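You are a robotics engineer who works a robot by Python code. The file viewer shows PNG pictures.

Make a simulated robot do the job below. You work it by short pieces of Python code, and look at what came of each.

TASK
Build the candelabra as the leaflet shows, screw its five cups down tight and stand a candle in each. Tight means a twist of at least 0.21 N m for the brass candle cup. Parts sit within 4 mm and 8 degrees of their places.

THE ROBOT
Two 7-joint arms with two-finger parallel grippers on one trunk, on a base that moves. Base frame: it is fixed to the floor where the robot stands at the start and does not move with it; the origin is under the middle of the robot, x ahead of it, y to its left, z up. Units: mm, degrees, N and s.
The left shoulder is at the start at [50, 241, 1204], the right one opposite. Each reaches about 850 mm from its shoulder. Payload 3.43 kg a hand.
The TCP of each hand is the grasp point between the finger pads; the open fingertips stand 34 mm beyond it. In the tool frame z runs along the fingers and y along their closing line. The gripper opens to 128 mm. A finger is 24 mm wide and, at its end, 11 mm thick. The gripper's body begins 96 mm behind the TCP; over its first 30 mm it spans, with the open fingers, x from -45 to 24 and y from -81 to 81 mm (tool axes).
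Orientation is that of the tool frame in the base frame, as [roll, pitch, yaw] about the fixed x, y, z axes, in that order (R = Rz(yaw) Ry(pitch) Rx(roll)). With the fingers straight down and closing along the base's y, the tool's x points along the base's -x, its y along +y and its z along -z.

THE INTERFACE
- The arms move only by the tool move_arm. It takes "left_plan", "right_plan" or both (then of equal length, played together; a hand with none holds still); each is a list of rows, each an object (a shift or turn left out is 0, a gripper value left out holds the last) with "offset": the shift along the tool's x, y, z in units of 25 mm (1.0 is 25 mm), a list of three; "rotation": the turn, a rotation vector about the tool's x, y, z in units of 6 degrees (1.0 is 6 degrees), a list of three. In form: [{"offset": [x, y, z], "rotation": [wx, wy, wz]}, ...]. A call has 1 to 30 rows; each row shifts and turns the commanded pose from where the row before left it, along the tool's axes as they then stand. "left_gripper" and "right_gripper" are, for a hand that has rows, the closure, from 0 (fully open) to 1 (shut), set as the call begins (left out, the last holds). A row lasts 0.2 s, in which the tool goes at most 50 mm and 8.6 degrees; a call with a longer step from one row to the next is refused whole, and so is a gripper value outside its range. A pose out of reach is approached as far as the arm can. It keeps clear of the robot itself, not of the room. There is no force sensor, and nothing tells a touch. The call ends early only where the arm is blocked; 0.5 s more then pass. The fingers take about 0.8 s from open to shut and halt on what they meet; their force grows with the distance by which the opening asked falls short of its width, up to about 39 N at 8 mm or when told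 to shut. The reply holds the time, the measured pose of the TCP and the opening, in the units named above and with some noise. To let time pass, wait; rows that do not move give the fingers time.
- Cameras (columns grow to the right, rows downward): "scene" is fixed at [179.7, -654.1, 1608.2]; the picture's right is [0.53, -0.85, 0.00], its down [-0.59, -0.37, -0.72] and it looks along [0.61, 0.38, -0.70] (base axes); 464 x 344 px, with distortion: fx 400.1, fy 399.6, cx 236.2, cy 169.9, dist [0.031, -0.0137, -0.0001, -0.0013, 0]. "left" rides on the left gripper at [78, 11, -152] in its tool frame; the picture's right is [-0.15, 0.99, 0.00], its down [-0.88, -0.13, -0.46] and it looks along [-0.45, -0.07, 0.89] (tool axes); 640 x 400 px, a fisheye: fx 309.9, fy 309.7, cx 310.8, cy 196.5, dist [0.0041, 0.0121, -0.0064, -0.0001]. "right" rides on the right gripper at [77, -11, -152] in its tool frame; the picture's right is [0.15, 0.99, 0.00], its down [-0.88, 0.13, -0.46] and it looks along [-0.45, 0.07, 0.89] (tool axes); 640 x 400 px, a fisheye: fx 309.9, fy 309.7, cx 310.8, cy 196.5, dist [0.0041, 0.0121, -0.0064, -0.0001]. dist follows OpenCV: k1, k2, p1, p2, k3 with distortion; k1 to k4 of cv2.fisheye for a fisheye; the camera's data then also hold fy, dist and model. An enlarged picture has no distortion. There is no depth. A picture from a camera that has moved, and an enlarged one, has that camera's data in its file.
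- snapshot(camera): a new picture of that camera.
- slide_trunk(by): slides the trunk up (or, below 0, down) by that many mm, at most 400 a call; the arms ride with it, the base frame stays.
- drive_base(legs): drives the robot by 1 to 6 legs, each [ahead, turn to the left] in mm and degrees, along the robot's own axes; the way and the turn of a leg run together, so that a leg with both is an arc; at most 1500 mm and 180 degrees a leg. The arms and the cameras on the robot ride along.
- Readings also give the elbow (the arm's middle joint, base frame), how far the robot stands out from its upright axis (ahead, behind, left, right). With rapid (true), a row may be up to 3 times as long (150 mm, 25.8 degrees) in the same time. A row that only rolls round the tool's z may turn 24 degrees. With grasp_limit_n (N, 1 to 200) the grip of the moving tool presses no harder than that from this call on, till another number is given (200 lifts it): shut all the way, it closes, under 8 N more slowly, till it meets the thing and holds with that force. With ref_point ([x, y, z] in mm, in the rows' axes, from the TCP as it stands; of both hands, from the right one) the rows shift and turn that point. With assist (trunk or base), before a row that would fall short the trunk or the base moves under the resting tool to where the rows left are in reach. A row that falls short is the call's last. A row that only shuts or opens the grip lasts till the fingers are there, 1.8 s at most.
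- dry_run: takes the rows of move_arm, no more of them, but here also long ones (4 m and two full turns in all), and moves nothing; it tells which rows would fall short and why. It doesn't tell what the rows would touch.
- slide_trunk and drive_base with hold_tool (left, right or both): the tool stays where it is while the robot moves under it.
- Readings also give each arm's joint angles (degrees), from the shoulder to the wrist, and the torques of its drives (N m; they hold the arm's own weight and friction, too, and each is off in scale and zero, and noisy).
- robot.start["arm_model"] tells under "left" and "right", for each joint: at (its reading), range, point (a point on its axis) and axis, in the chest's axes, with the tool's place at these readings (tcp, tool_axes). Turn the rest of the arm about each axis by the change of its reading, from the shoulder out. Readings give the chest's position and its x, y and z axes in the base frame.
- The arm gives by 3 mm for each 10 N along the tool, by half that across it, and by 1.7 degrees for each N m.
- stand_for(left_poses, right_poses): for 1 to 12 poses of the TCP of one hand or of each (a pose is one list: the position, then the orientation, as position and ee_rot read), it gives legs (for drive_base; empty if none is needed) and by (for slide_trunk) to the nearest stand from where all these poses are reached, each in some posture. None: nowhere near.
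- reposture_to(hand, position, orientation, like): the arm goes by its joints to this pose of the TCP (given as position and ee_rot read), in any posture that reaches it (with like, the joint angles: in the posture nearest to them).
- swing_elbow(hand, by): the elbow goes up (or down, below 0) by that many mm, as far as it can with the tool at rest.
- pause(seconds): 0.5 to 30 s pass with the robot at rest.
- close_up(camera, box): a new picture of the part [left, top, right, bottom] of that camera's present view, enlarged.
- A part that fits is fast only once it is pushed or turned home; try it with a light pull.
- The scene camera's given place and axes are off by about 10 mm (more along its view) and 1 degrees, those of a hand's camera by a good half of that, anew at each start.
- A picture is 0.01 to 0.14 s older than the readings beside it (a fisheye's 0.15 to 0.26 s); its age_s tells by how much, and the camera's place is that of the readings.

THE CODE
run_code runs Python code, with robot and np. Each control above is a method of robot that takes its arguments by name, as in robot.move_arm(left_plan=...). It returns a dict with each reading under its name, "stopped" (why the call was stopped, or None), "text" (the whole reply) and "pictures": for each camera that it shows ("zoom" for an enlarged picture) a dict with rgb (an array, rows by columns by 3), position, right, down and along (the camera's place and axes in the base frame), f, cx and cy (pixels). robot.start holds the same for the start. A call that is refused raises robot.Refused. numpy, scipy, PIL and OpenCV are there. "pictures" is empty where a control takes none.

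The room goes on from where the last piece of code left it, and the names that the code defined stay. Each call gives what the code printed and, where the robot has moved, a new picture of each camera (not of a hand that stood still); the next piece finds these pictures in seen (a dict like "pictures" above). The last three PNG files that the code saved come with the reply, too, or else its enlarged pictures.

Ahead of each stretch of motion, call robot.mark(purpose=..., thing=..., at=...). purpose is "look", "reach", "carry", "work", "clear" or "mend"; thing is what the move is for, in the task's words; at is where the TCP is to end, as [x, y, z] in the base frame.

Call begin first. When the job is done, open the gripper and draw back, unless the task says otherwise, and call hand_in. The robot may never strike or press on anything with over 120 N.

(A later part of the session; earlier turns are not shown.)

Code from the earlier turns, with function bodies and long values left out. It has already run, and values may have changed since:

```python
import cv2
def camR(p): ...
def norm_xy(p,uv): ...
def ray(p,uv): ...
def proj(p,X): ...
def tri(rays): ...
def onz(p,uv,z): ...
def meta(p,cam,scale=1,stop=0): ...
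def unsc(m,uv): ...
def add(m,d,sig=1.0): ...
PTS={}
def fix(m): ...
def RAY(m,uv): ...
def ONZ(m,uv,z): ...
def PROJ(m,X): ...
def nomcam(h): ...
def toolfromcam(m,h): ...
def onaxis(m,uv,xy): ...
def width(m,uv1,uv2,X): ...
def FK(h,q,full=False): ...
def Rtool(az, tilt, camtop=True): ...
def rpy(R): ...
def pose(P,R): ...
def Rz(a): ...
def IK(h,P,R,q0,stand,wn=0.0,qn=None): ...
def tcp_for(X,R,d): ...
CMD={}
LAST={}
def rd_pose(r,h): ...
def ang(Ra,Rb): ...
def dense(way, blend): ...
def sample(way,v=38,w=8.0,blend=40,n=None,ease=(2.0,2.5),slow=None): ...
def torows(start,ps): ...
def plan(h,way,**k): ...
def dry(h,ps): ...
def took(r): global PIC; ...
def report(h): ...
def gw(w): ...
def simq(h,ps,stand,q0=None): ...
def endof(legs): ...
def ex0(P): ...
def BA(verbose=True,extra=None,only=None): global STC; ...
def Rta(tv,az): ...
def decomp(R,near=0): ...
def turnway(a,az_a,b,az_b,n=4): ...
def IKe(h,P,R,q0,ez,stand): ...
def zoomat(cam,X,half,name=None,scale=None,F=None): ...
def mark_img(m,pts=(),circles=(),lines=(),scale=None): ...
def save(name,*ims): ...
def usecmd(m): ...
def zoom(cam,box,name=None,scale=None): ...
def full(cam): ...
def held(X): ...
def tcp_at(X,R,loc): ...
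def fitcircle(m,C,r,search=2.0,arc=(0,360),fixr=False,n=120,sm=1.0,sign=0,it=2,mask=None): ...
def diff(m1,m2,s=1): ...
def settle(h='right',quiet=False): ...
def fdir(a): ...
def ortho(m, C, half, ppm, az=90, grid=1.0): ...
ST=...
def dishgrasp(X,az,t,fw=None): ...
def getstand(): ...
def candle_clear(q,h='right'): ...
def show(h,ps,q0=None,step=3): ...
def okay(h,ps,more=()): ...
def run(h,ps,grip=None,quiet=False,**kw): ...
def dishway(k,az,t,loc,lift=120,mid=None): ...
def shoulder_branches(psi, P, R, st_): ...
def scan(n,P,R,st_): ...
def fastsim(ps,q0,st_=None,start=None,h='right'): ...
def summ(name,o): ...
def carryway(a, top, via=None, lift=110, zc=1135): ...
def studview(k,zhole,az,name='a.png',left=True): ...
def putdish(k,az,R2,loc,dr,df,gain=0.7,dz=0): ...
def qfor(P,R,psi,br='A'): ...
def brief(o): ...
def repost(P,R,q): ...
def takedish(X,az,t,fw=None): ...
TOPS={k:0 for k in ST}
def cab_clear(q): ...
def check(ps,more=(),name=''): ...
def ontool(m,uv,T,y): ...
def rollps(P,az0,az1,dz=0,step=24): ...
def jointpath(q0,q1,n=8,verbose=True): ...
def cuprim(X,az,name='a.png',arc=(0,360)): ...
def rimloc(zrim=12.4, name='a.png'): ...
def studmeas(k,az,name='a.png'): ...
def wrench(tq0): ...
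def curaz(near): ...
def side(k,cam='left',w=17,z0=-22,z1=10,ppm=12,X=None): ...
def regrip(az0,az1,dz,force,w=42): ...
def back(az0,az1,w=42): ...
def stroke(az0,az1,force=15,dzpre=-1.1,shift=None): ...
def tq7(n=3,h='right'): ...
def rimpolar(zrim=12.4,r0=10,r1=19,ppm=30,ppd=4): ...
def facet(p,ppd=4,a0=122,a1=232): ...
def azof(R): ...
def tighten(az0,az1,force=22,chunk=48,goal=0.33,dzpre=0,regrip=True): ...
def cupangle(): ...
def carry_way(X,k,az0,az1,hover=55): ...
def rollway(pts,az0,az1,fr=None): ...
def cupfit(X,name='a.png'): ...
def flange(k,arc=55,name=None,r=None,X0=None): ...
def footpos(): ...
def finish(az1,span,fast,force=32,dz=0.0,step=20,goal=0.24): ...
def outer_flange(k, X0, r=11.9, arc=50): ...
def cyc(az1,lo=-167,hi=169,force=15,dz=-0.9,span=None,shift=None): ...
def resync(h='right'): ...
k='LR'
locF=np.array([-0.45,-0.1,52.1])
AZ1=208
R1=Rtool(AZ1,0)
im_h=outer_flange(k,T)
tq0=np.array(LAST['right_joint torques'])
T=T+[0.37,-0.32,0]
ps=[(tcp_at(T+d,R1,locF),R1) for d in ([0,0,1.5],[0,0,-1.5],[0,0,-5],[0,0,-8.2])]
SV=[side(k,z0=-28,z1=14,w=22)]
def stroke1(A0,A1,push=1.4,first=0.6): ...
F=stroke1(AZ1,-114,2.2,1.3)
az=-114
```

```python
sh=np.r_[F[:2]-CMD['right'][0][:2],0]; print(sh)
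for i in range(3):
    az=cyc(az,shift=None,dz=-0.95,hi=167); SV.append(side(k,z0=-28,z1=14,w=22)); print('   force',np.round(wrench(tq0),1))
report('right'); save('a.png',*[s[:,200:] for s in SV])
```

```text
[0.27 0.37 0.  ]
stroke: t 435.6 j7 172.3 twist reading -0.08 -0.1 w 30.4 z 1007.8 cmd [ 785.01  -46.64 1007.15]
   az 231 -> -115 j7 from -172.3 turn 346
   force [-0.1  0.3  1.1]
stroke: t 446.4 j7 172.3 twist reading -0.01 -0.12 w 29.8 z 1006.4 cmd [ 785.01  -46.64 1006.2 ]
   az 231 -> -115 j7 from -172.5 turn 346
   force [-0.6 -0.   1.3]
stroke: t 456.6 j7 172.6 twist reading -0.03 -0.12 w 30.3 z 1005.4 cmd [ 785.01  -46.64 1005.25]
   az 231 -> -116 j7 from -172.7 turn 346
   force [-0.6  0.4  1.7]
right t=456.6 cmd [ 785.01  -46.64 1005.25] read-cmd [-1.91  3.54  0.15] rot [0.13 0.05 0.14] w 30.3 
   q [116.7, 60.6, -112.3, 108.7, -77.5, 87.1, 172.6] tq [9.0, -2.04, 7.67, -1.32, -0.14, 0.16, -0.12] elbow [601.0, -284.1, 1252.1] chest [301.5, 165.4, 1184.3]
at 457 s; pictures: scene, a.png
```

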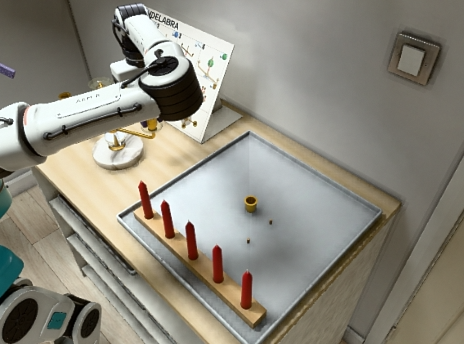

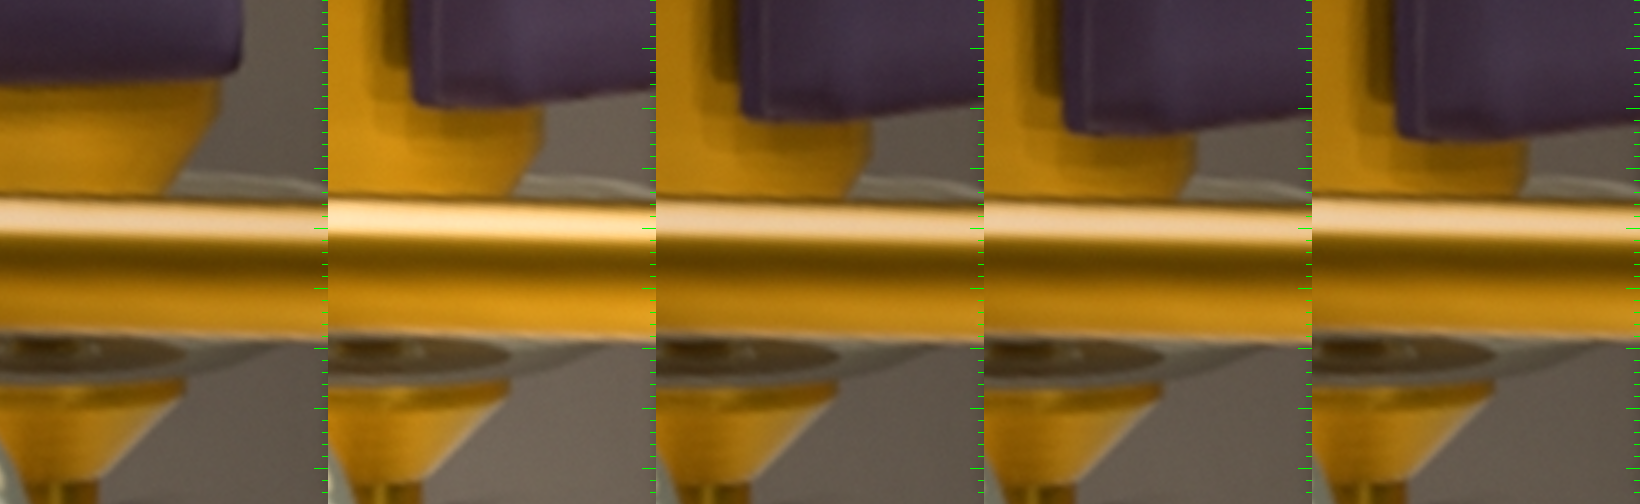

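```python
az1=az+6
def finish(azc,a0,a1,fast,force=32,step=20,goal=0.24):
    back(azc,a0); P,R=CMD['right']
    run('right',[(P,R)],grip=1,grasp_limit_n=force,quiet=True)
    if LAST['right_width']>33: run('right',[(P,R)],quiet=True)
    assert LAST['right_width']<33
    base=LAST['right_joint torques'][6]; az=a0; log=[]
    assert okay('right',rollps(P,a0,a1))
    while az>a1+.1:
        a2=max(a1,az-(fast if not log else step))
        run('right',rollps(P,az,a2),quiet=True); az=a2; log.append((round(a0-az),LAST['right_joint torques'][6]))
        if log[-1][1]>=goal: break
    settle(quiet=True); print('base',base,'log',log,'settled',LAST['right_joint torques'][6],'j7',LAST['right_joint angles'][6]); return az
az=finish(az,az+260,az1,132,step=24,goal=0.33)
print(az,cupangle()); report('right')
SV.append(side(k,z0=-28,z1=14,w=22)); save('a.png',*[s[:,200:] for s in SV[-3:]])
```

```text
base -0.07 log [(132, 0.19), (156, 0.27), (180, 0.36)] settled 0.24 j7 92.7
-35.835999999999956 (np.float64(4.8), np.float64(2.21))
right t=464.8 cmd [ 785.01  -46.64 1005.25] read-cmd [-2.81  3.04  0.05] rot [-0.27  0.31  0.24] w 29.2 
   q [114.7, 60.5, -109.3, 108.2, -77.7, 89.0, 92.7] tq [10.61, -1.44, 7.98, -2.47, -1.09, 0.3, 0.24] elbow [607.9, -285.9, 1244.0] chest [301.4, 165.9, 1178.7]
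at 465 s; pictures: scene, right, a.png
```

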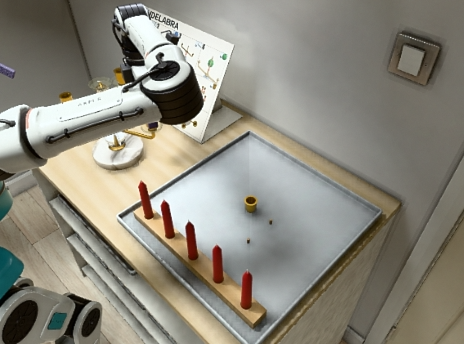

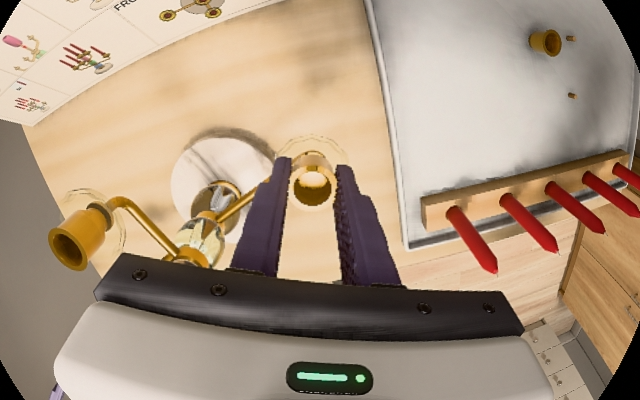

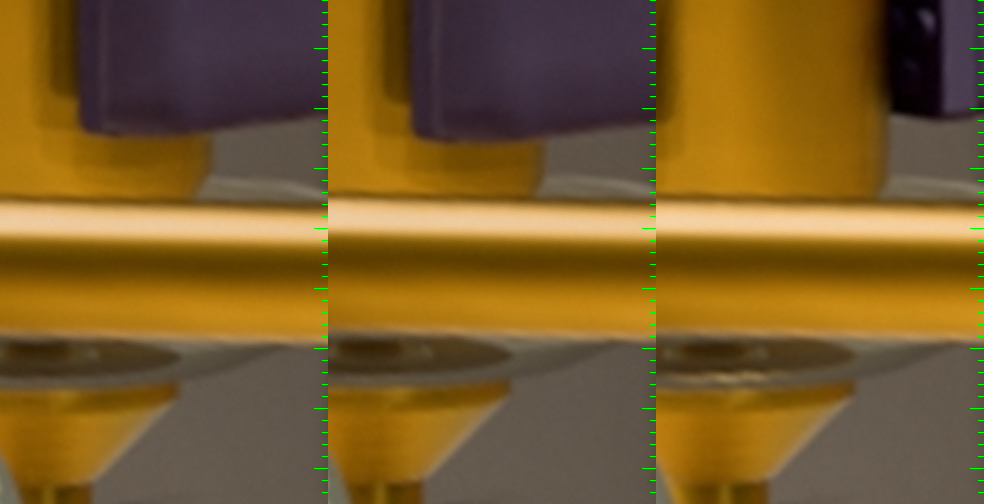

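```python
P,R=CMD['right']; X=PTS['cupC']; AZ=160; TOPS['LR']=28
robot.mark(purpose='clear',thing='brass candle cup',at=[float(P[0]),float(P[1]),1050.])
run('right',[(P,R),(P,R)],grip=1,grasp_limit_n=6,quiet=True)
run('right',[(P,R)],grip=gw(45),quiet=True); print(LAST['right_width']); report('right')
resync(); P,R=CMD['right']; az=azof(R)
pts=[P,np.r_[P[:2],1050],[780,-110,1048],[770,-290,990],np.r_[X[:2],935]]
way=rollway(pts,az,AZ,[0,0.1,0.3,0.8,1]); way[0]=CMD['right']; ps=sample(way,v=42,w=8.3,ease=(0.6,1.2))
print(len(ps),max(ang(a[1],b[1]) for a,b in zip([CMD['right']]+ps[:-1],ps)), np.round([p[0] for p in ps[:6]]))
more=[(np.r_[X[:2],zz],Rtool(AZ,0)) for zz in (900,873)]
assert check(ps,more,'toC')
robot.mark(purpose='reach',thing='brass candle cup',at=[float(X[0]),float(X[1]),873.])
run('right',ps,quiet=True); settle(); print('cand',candle_clear(LAST['right_joint angles']))
X0=X-(np.array(LAST['right_position'])-CMD['right'][0])*[1,1,0]
ci,m=cuprim(X0,AZ); Xm=cupfit(ci[0])
```

```text
44.9
right t=466.1 cmd [ 785.01  -46.64 1005.25] read-cmd [-2.21  2.34  1.45] rot [ 0.01  0.36 -0.06] w 44.9 
   q [114.8, 60.6, -109.2, 108.0, -77.5, 89.2, 92.6] tq [9.48, -1.66, 7.55, -1.37, -0.05, 0.07, -0.13] elbow [607.9, -285.9, 1244.0] chest [301.6, 165.7, 1178.7]
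resync [-2.24  2.51  1.05]
25 8.038048165749144 [[ 783.  -44. 1021.]
 [ 783.  -45. 1038.]
 [ 782.  -51. 1048.]
 [ 782.  -63. 1049.]
 [ 781.  -76. 1049.]
 [ 781.  -90. 1049.]]
toC          [ 106.   92. -118.   86.  -90.   78. -154.] err 0.2 elz 1172 margin 15 j6 cand 175 rows 27
   candelabra clearance 235
right t=472.1 cmd [ 766.95 -350.12  935.  ] read-cmd [ 0.35 -0.28 -0.8 ] rot [ 0.15 -0.16  0.4 ] w 44.9 
   q [100.2, 92.8, -101.3, 87.5, -90.4, 88.8, -154.0] tq [4.88, -1.11, 8.03, 0.23, 0.0, 0.08, -0.04] elbow [466.6, -361.3, 1176.4] chest [301.6, 165.6, 1178.9]
cand 200.5141624596233
inner (array([ 766.43, -350.41,  860.45]), 12.422434446435867, 0.014, 0.95)
inner (array([ 766.43, -350.4 ,  860.45]), 12.422244495861793, 0.016, 1.0) 
outer (array([ 766.43, -350.41,  860.45]), 16.535968483685917, 0.019, 0.99)
at 472 s; pictures: scene, right, a.png
```

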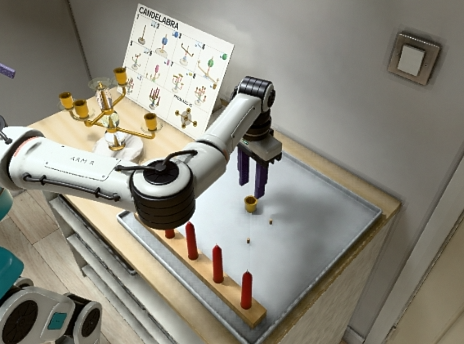

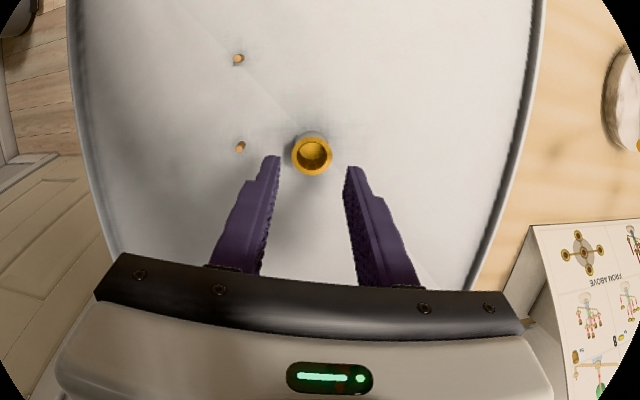

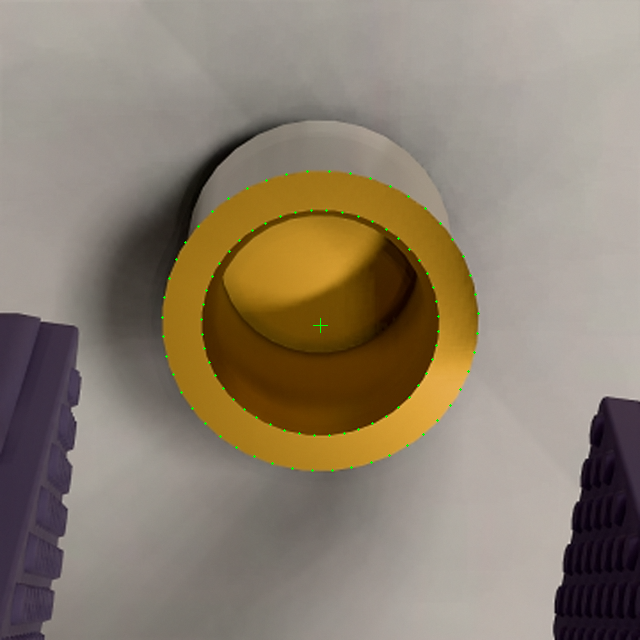

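```python
Rg=Rtool(AZ,0); G=np.array([766.4,-350.4,873.5])
ps=plan('right',[(G+[0,0,25],Rg),(G,Rg)],v=25,blend=8); assert check(ps,name='down')
run('right',ps,quiet=True)
run('right',[CMD['right']],grip=1,grasp_limit_n=15,quiet=True); settle()
loc,rb,rl=rimloc(13,None)
save('a.png',side('C',w=32,z0=-30,z1=8,ppm=10),side('C','scene',w=32,z0=-30,z1=8,ppm=10))
print(LAST['left_position'],CMD['left'][0])
m=zoomat('scene',[759,85,950],170,'b.png')
```

```text
down         [  95.   92. -107.   86.  -89.   78. -154.] err 0.1 elz 1173 margin 18 j7 cand 176 rows 5
   candelabra clearance 329
right t=475.3 cmd [ 766.4 -350.4  873.5] read-cmd [ 1.9 -1.5 -0.5] rot [ 0.15 -0.16  0.4 ] w 30.0 
   q [93.3, 91.1, -106.0, 85.5, -89.0, 77.2, -154.5] tq [4.99, 0.02, 7.74, -0.14, 0.04, 0.07, -0.07] elbow [475.7, -359.1, 1175.5] chest [301.6, 165.6, 1178.9]
  bore [ 2.08  0.   13.  ] r 12.42 (0.023, 0.88)  lip [ 2.1  -0.01 13.  ] r 16.55 (0.026, 0.98)
[636.0, 360.5, 1039.9] [ 634.8  360.2 1039.3]
at 475 s; pictures: scene, right, a.png, b.png
```

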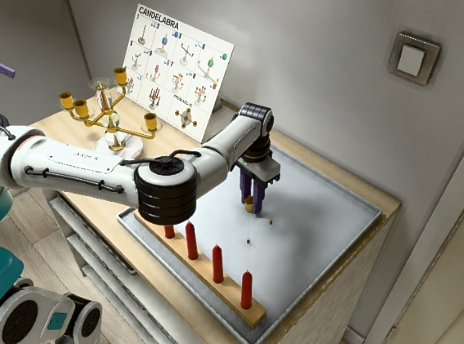

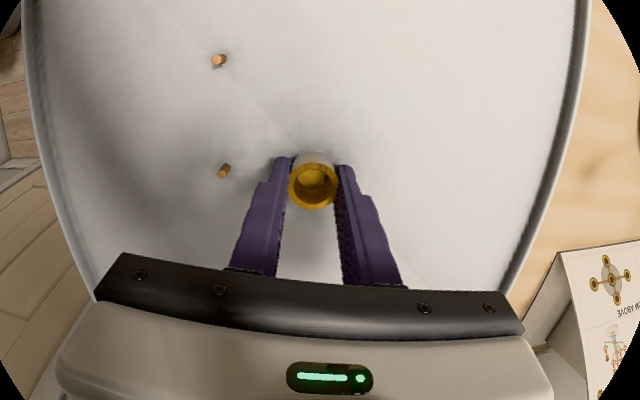

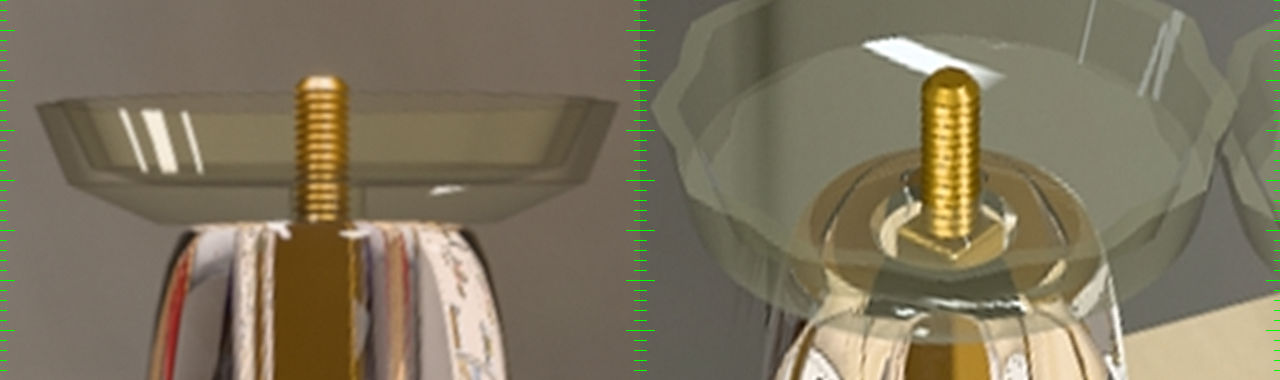

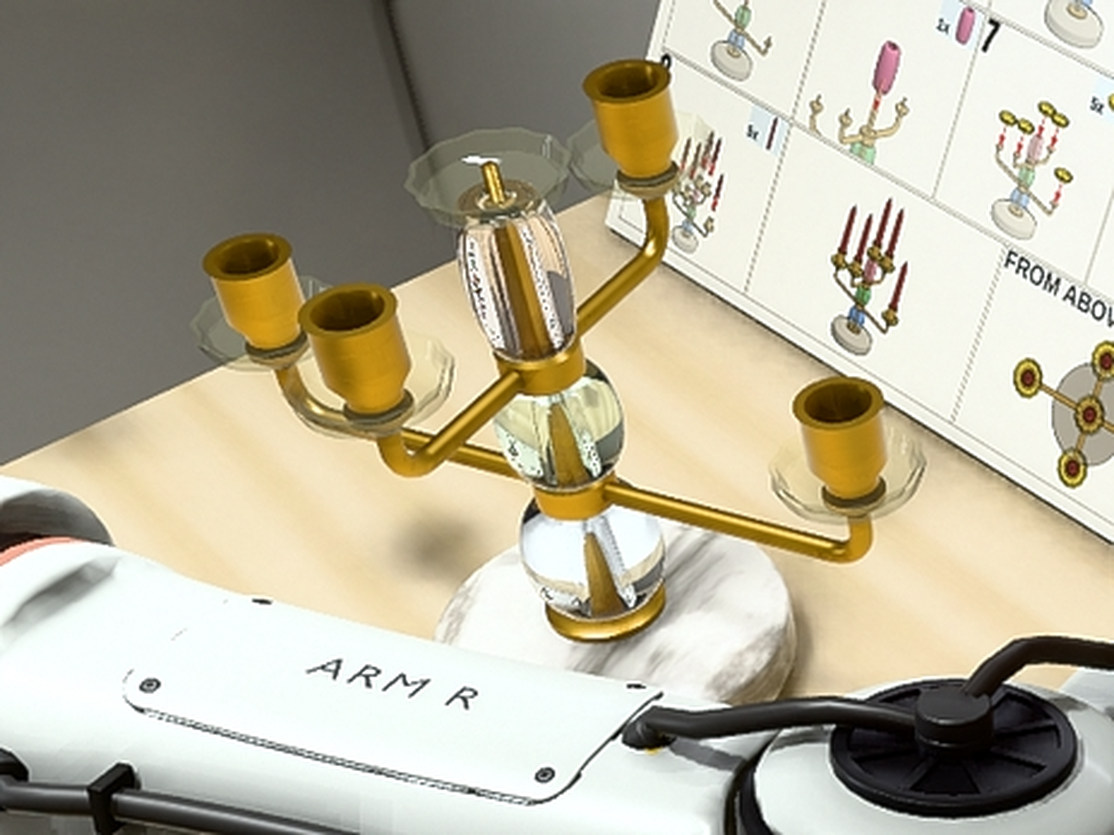

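```python
k='C'; locF=np.array([2.3,-0.03,50.0]); AZ1=222; R1=Rtool(AZ1,0); ST[k]=np.array([760.3,85.6,1061.8])
H=tcp_at(ST[k]+[0,0,48],R1,locF)
pts=[CMD['right'][0],np.r_[G[:2],925],[772,-200,1020],[768,-25,1135],H]
ps=sample(rollway(pts,AZ,AZ1,[0,0,0.1,0.62,1]),v=40)
more=[(H-[0,0,z],R1) for z in (25,50,62)]
assert check(ps,more,'carry')
robot.mark(purpose='carry',thing='brass candle cup',at=[float(x) for x in H-[0,0,58]])
run('right',ps,quiet=True); settle()
loc,rb,rl=rimloc(12.5,None)
m=studmeas(k,AZ1)
save('c.png',side(k,w=32,z0=-25,z1=65,ppm=8))
```

```text
carry        [ 108.   39.  -85.  100.  -73.  103. -147.] err 0.2 elz 1259 margin 4 j6 cand 182 rows 19
   candelabra clearance 263
right t=479.5 cmd [ 761.99   87.16 1159.8 ] read-cmd [-0.89  0.34 -2.5 ] rot [-0.07  0.07  0.4 ] w 30.0 
   q [116.7, 36.9, -86.8, 94.3, -66.5, 106.9, -149.2] tq [11.81, 0.39, 7.28, -1.95, 0.02, 0.07, -0.09] elbow [656.8, -183.3, 1297.0] chest [301.4, 165.0, 1181.5]
  bore [ 2.35 -0.04 12.5 ] r 12.38 (0.013, 1.0)  lip [ 2.34 -0.04 12.5 ] r 16.50 (0.018, 1.0)
at 479 s; pictures: scene, right, a.png, c.png
```

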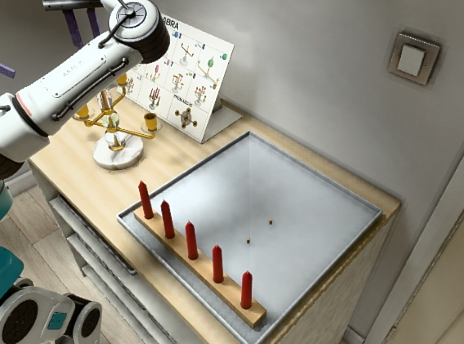

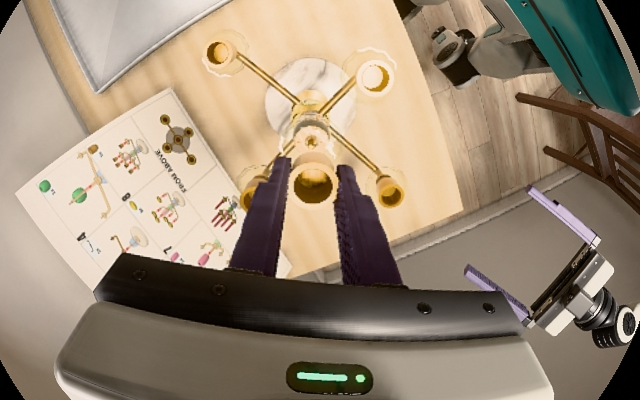

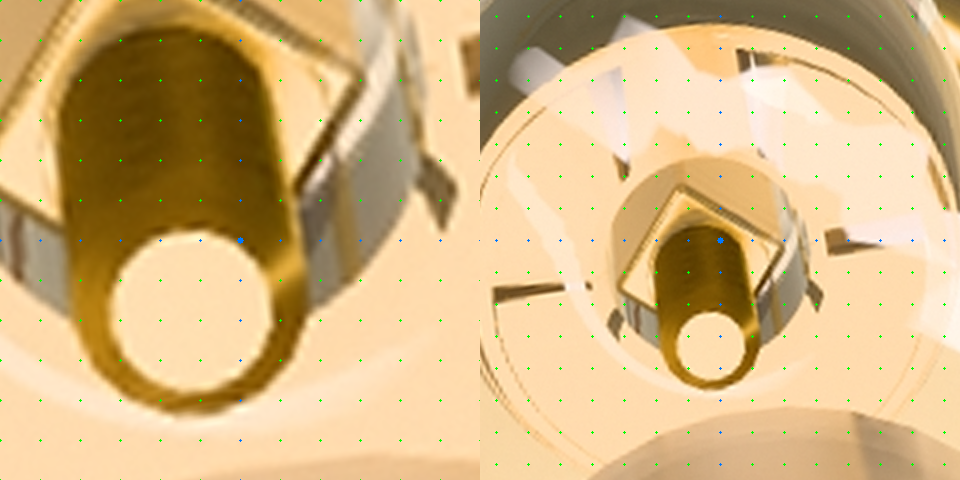

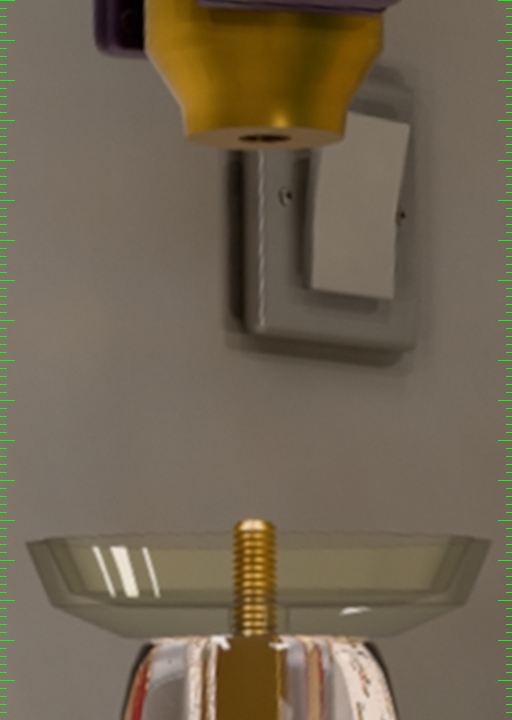

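```python
def topview(X,half=20,ppm=12,r=None):
    az=azof(CMD['right'][1]); m=zoomat('right',X,half*1.2,scale=1); im=ortho(m,X,half,ppm,az,grid=0)
    if r: cv2.circle(im,(half*ppm,half*ppm),int(r*ppm),(0,255,0),1)
    return im
T0=ST[k]+[2.1,0.2,0.25]; im_h=topview(T0-[0,0,15],24,12,14)
T=ST[k]+[1.4,0.1,0.25]
ps=plan('right',[(tcp_at(T+[0,0,2.2],R1,locF),R1)],v=22); assert okay('right',ps,[(tcp_at(T+[0,0,-12],R1,locF),R1)])
run('right',ps,quiet=True); settle()
save('b.png',im_h,topview(T-[0,0,15],24,12,14))
save('a.png',side(k,z0=-20,z1=12))
```

```text
right t=481.2 cmd [ 763.39   87.26 1114.25] read-cmd [-1.59  1.84 -2.55] rot [-0.  -0.   0.4] w 30.0 
   q [112.2, 38.8, -88.2, 99.2, -70.2, 102.4, -147.9] tq [11.87, 0.25, 7.74, -1.86, 0.04, 0.1, -0.08] elbow [664.6, -188.8, 1275.5] chest [301.3, 165.0, 1181.5]
at 481 s; pictures: scene, right, b.png, a.png
```

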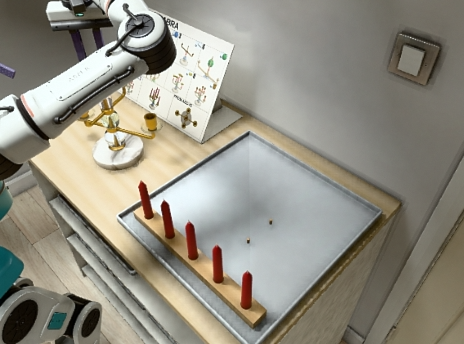

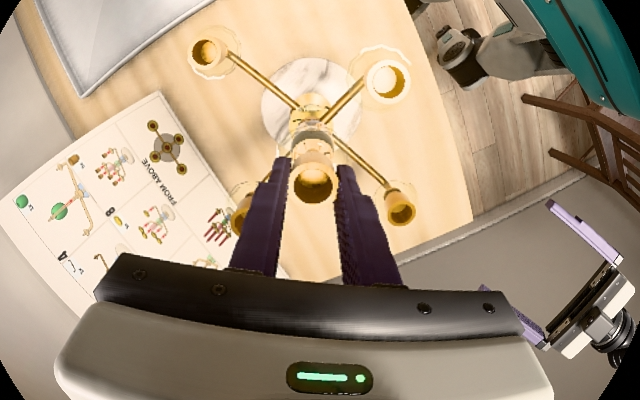

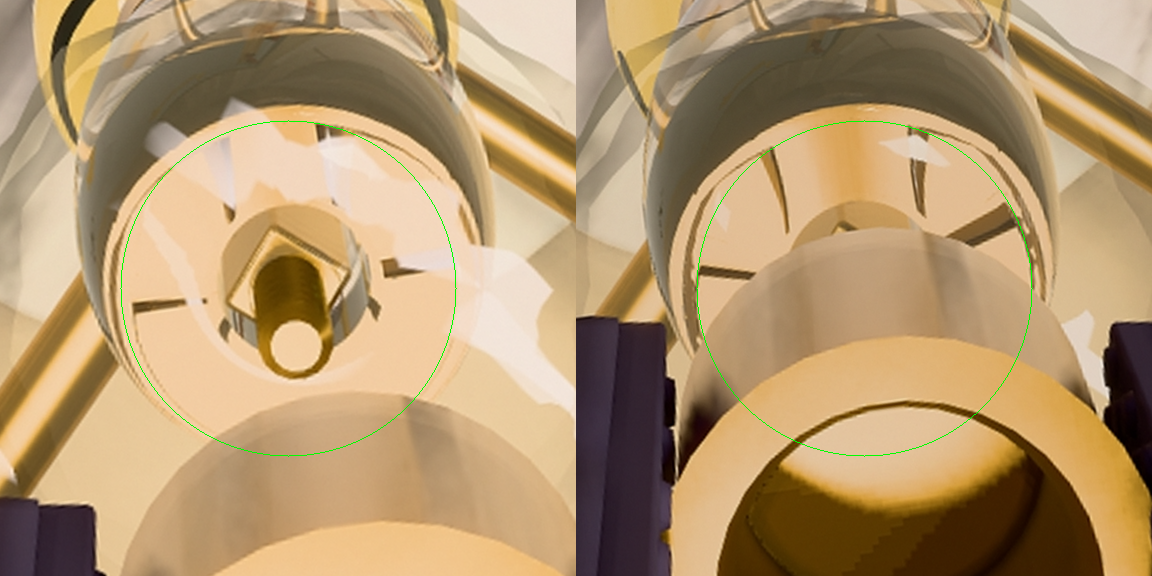

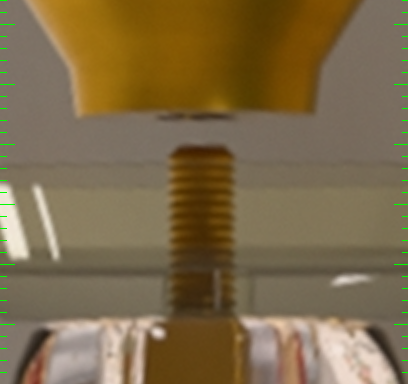

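```python
tq0=np.array(LAST['right_joint torques']); T=T+[-0.2,-0.1,0]
ps=[(tcp_at(T+d,R1,locF),R1) for d in ([0,0,0.8],[0,0,-1.8],[0,0,-4.8],[0,0,-7.2])]
run('right',ps,quiet=True); settle(); print('force',wrench(tq0))
loc,rb,rl=rimloc(12.5,None)
SV=[side(k,z0=-20,z1=12)]; save('a.png',*SV)
```

```text
right t=482.9 cmd [ 763.19   87.16 1104.85] read-cmd [-1.39 -0.86 -1.85] rot [-0.14  0.01  0.4 ] w 30.3 
   q [112.9, 39.1, -90.2, 99.9, -69.9, 100.9, -148.1] tq [10.9, -1.31, 7.67, -1.4, 0.54, -0.41, -0.06] elbow [662.7, -189.0, 1276.0] chest [301.0, 164.2, 1178.6]
force [ 1.47 -2.74  1.97]
  bore [ 2.45 -0.08 12.5 ] r 12.36 (0.013, 0.96)  lip [ 2.45 -0.07 12.5 ] r 16.49 (0.023, 1.0)
at 483 s; pictures: scene, right, a.png
```

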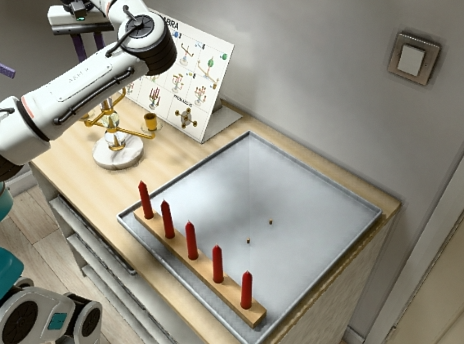

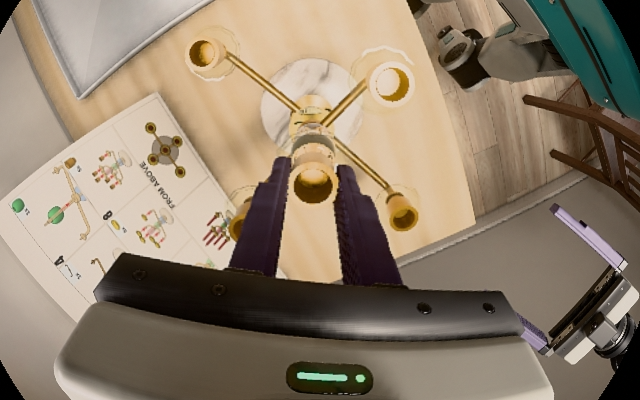

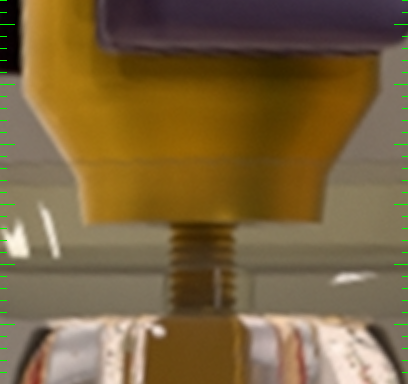

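```python
def stroke1(A0,A1,push=1.4,first=0.6,shift=(0,0,0)):
    F=footpos()+shift; n=int(np.ceil((A0-8-A1)/23.5)); azs=np.r_[A0-8,np.linspace(A0-8,A1,n+1)[1:]]
    ps=[(tcp_at(F-[0,0,first+(push-first)*i/n],Rtool(a,0),locF),Rtool(a,0)) for i,a in enumerate(azs)]
    assert check(ps,name='stroke')
    run('right',ps,quiet=True,rapid=True); settle(); return F
robot.mark(purpose='work',thing='brass candle cup',at=[float(x) for x in CMD['right'][0]-[0,0,5]])
locF=np.array([2.4,-0.06,50.0])
F=stroke1(AZ1,-98,1.4,0.6,(0.3,-0.55,0)); az=-98; print('force',wrench(tq0))
SV.append(side(k,z0=-20,z1=12)); save('a.png',*SV)
```

```text
stroke       [ 145.   27. -135.  100.  -44.   75.  156.] err 0.0 elz 1402 margin 11 j3 cand 265 rows 15
   candelabra clearance 272
right t=486.9 cmd [ 762.02   87.35 1103.45] read-cmd [-2.42 -0.15 -2.05] rot [ 0.09 -0.11 -0.  ] w 30.3 
   q [142.2, 30.3, -130.1, 100.6, -48.1, 77.5, 159.1] tq [10.14, 0.2, 5.44, -4.23, -0.61, 0.34, -0.09] elbow [602.3, -165.7, 1389.3] chest [301.5, 164.4, 1180.0]
force [-3.01  2.57  1.83]
at 487 s; pictures: scene, right, a.png
```

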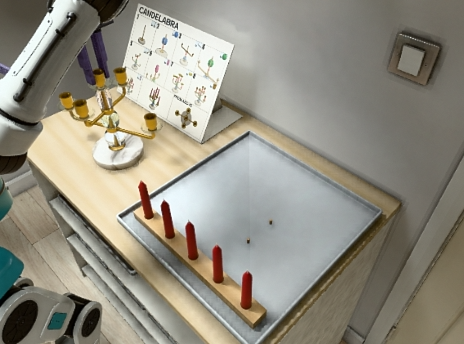

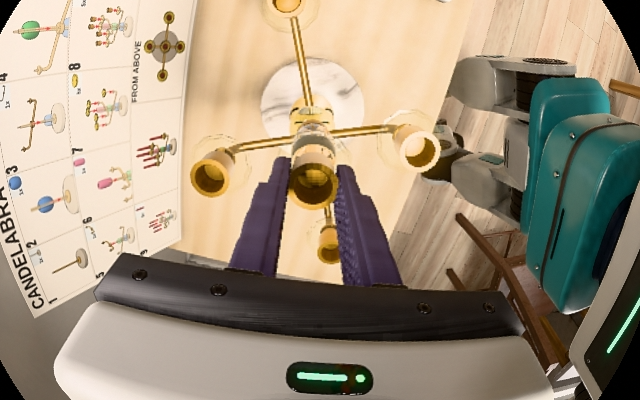

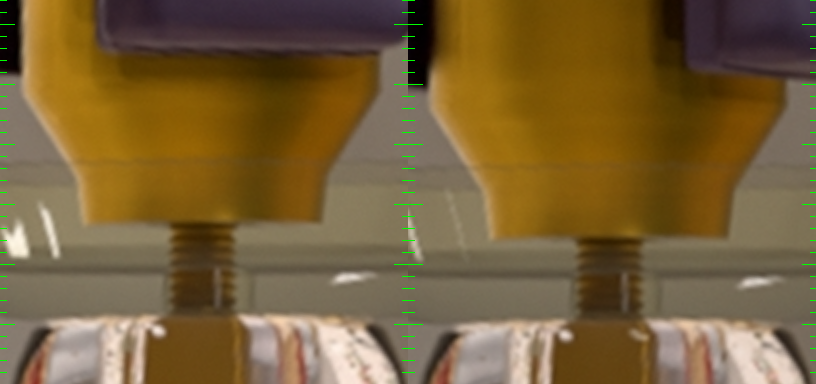

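```python
sh=np.r_[F[:2]+[-0.2,0.3]-CMD['right'][0][:2],0]; print(sh)
for i in range(3):
    az=cyc(az,lo=-165,hi=167,shift=sh if i==0 else None,dz=-0.85); SV.append(side(k,z0=-20,z1=12)); print('   force',np.round(wrench(tq0),1))
report('right'); save('a.png',*SV[1:])
```

```text
[-0.47 -2.08  0.  ]
stroke: t 496.2 j7 160.7 twist reading -0.04 -0.08 w 30.4 z 1100.0 cmd [ 761.55   85.26 1102.6 ]
   az 233 -> -99 j7 from -157.7 turn 331
   force [-3.6 -1.9  2.7]
stroke: t 505.6 j7 160.5 twist reading -0.04 -0.06 w 29.5 z 1099.9 cmd [ 761.55   85.26 1101.75]
   az 234 -> -98 j7 from -158.3 turn 332
   force [-3.4 -1.7  2.2]
stroke: t 515.0 j7 160.7 twist reading -0.01 -0.05 w 29.7 z 1097.9 cmd [ 761.55   85.26 1100.9 ]
   az 234 -> -98 j7 from -158.6 turn 332
   force [-4.4  0.6  2.2]
right t=515.0 cmd [ 761.55   85.26 1100.9 ] read-cmd [-1.85 -0.06 -3.  ] rot [-0.13 -0.18 -0.19] w 29.7 
   q [140.7, 31.3, -128.4, 100.9, -49.8, 78.5, 160.7] tq [10.42, -0.08, 5.99, -4.38, -0.71, -0.22, -0.05] elbow [610.3, -168.2, 1380.1] chest [302.2, 165.1, 1178.9]
at 515 s; pictures: scene, right, a.png
```

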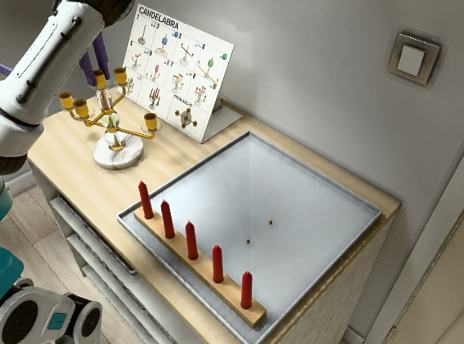

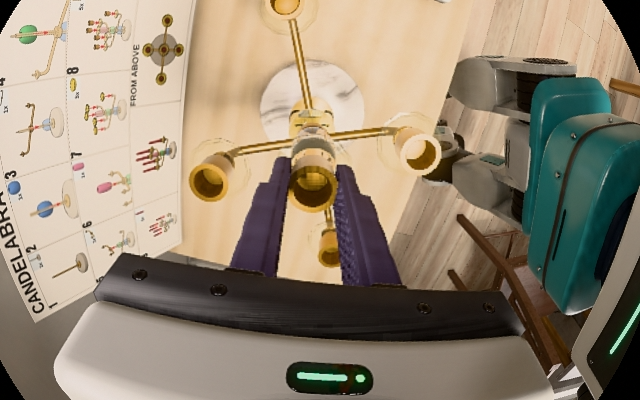

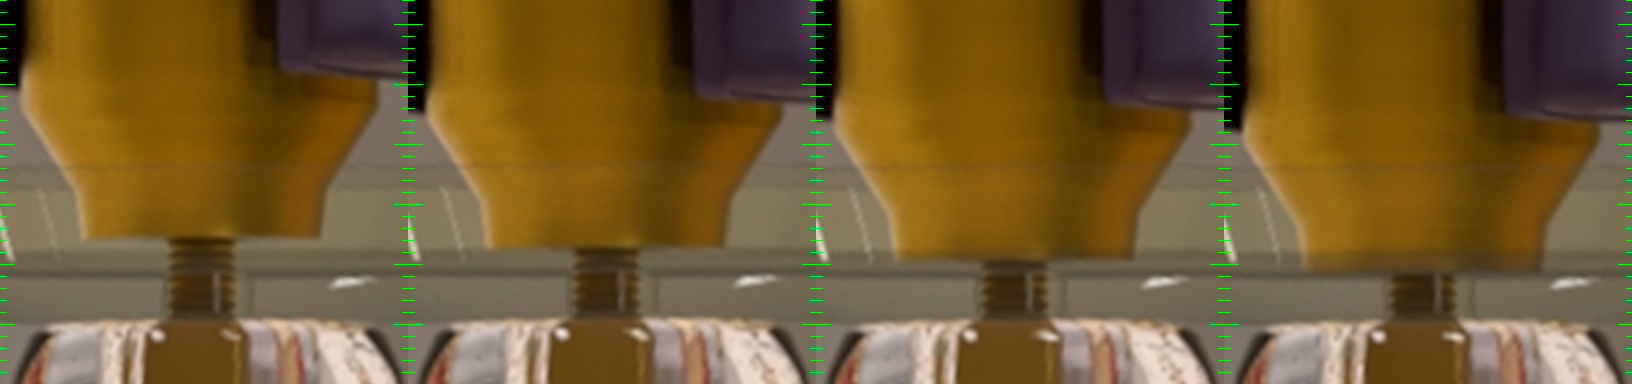

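```python
def llx():
    im=side('LL',w=60,z0=0,z1=20,ppm=4).astype(float)[20:60,16:-16]
    gold=((im[...,0]-im[...,2]>70)&(im[...,0]>90)).mean(0)>0.6
    import scipy.ndimage as ni
    lab,n=ni.label(gold); segs=[(np.where(lab==i)[0].mean(),(lab==i).sum()) for i in range(1,n+1)]
    return [(round((s[0]+16)/4-60,1),s[1]/4) for s in segs if s[1]>40]
print(llx()); imL0=side('LL',w=60,z0=-30,z1=35,ppm=5)
a1=az+4; a0=az+280
back(az,a0); P,R=CMD['right']; P=P+[-0.3,0,0]
run('right',[(P,R),(P,R)],grip=1,grasp_limit_n=32,quiet=True)
if LAST['right_width']>33: run('right',[(P,R)],quiet=True)
assert LAST['right_width']<33
x0=llx(); print('base',LAST['right_joint torques'][6],x0)
P=P-[0,0,1.5]; az=a0
ps=[(P,Rtool(a0-8,0))]+rollps(P,a0-8,a0-144); assert okay('right',ps,rollps(P,a0-144,a1))
run('right',ps,quiet=True); az=a0-144
for i in range(6):
    t=LAST['right_joint torques'][6]; x=llx(); print(round(a0-az),t,x)
    if t>=0.33 or len(x)!=len(x0) or abs(x[0][0]-x0[0][0])>8 or az-22<a1: break
    run('right',rollps(P,az,az-22),quiet=True); az-=22
settle(); print(llx(),wrench(tq0))
save('a.png',imL0,side('LL',w=60,z0=-30,z1=35,ppm=5)); SV.append(side(k,z0=-20,z1=12)); save('b.png',*SV[-2:])
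```

```text
[(np.float64(-3.2), np.float64(28.75))]
base -0.15 [(np.float64(-3.1), np.float64(28.5))]
144 0.14 [(np.float64(-3.0), np.float64(28.75))]
166 0.18 [(np.float64(-3.1), np.float64(28.5))]
188 0.2 [(np.float64(-3.5), np.float64(28.75))]
210 0.24 [(np.float64(-3.6), np.float64(28.5))]
232 0.32 [(np.float64(-3.6), np.float64(28.5))]
254 0.33 [(np.float64(-3.8), np.float64(28.75))]
right t=525.1 cmd [ 761.25   85.26 1099.4 ] read-cmd [-1.55 -1.46 -2.9 ] rot [-0.19 -0.06  0.01] w 29.6 
   q [136.3, 34.1, -122.2, 101.1, -54.2, 82.2, 137.3] tq [9.17, -1.46, 5.92, -2.36, 0.64, -0.28, 0.23] elbow [621.6, -180.2, 1362.9] chest [300.8, 165.7, 1179.3]
[(np.float64(-4.0), np.float64(28.75))] [ 0.75 -2.22  5.94]
at 525 s; pictures: scene, right, a.png, b.png
```

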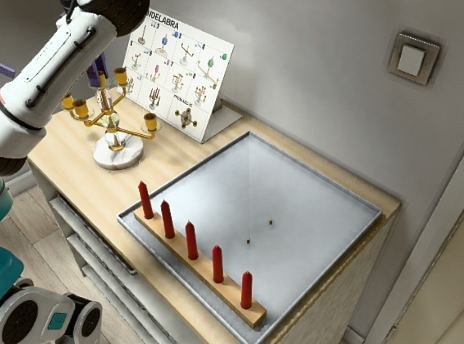

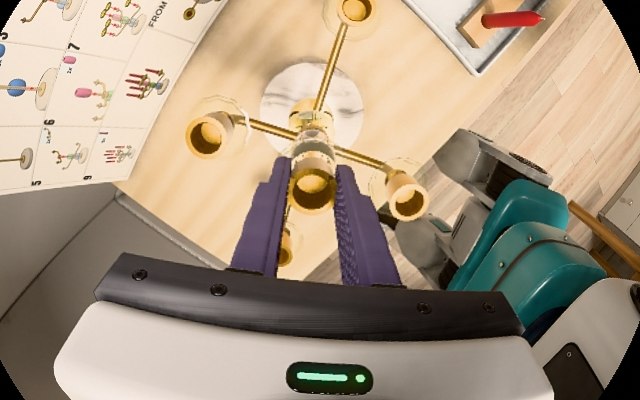

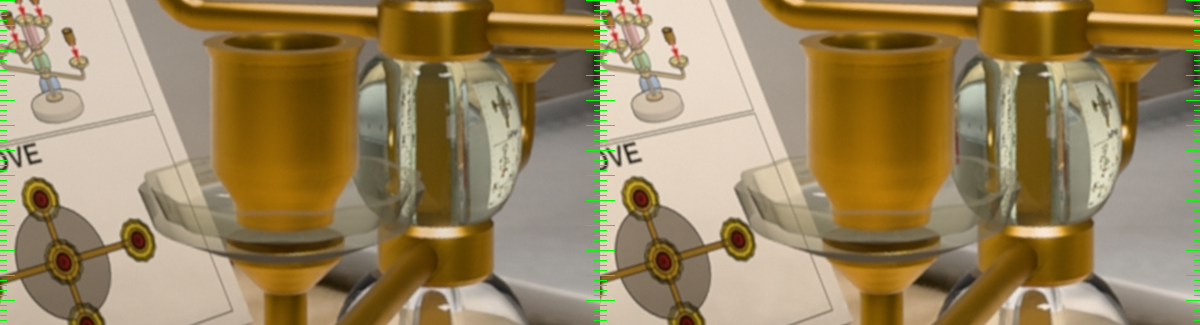

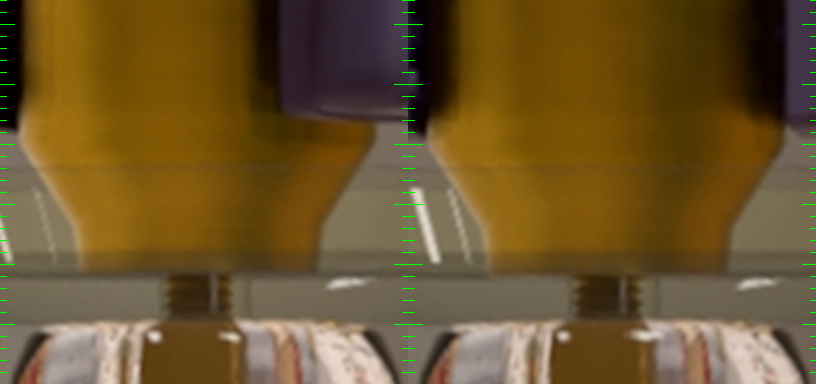

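```python
P=CMD['right'][0]
ps=rollps(P,az,az-24); assert okay('right',ps)
run('right',ps,quiet=True); az-=24; t=LAST['right_joint torques']; settle(quiet=True)
print(az,'imm',t[4:],'settled',LAST['right_joint torques'][4:],'w',LAST['right_width'],llx())
```

```text
-96.30600000000004 imm [0.03, 0.21, -0.08] settled [0.06, 0.24, -0.17] w 29.2 [(np.float64(-4.0), np.float64(28.75))]
at 527 s; pictures: scene, right, 1207_zoom.png
```

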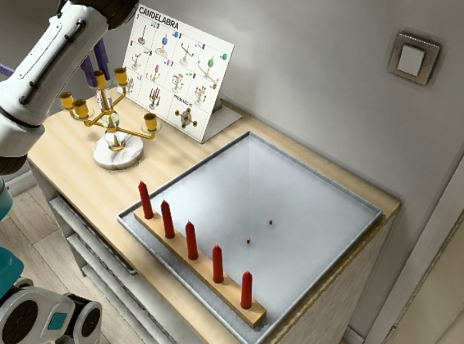

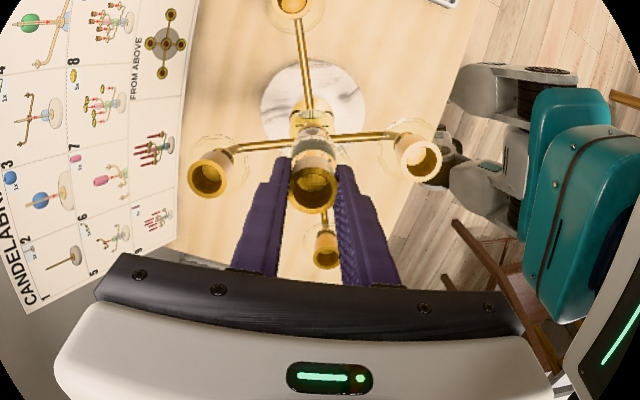

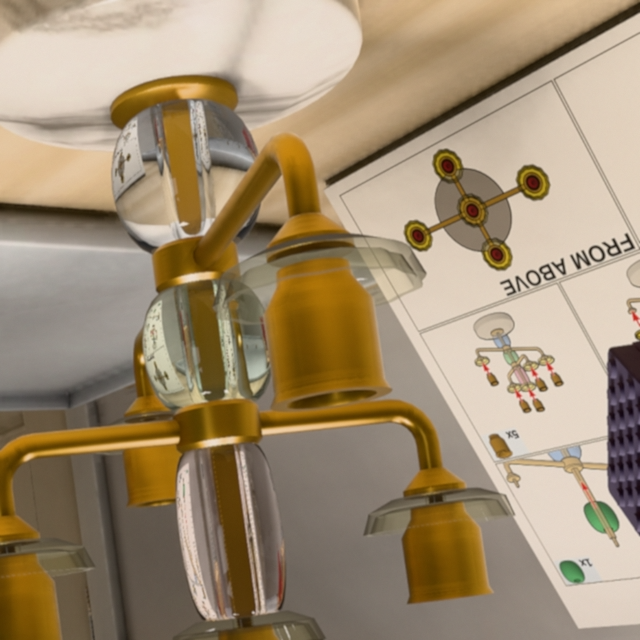

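```python
def rimpolar2(zrim):
    p,m=rimpolar(zrim=zrim,r0=14.5,r1=18,ppm=80); return p
print(LAST['right_joint angles'][6])
pA=rimpolar2(10.5); 
P=CMD['right'][0]
ps=rollps(P,az,az-5); assert okay('right',ps)
run('right',ps,quiet=True); az-=5; t=LAST['right_joint torques']; settle(quiet=True)
pB=rimpolar2(10.5)
print(az,'imm',t[4:],'settled',LAST['right_joint torques'][4:],'w',LAST['right_width'],facet(pA),facet(pB))
save('a.png',np.vstack([pA,pB])); SV.append(side(k,z0=-20,z1=12)); save('b.png',*SV[-3:])
```

```text
159.5
-101.30600000000004 imm [0.31, -0.01, 0.34] settled [0.02, 0.13, 0.16] w 29.2 (32, np.float64(2.05), np.float64(9.62), np.float64(9.62)) (32, np.float64(2.12), np.float64(2.13), np.float64(2.13))
at 528 s; pictures: scene, right, a.png, b.png
```

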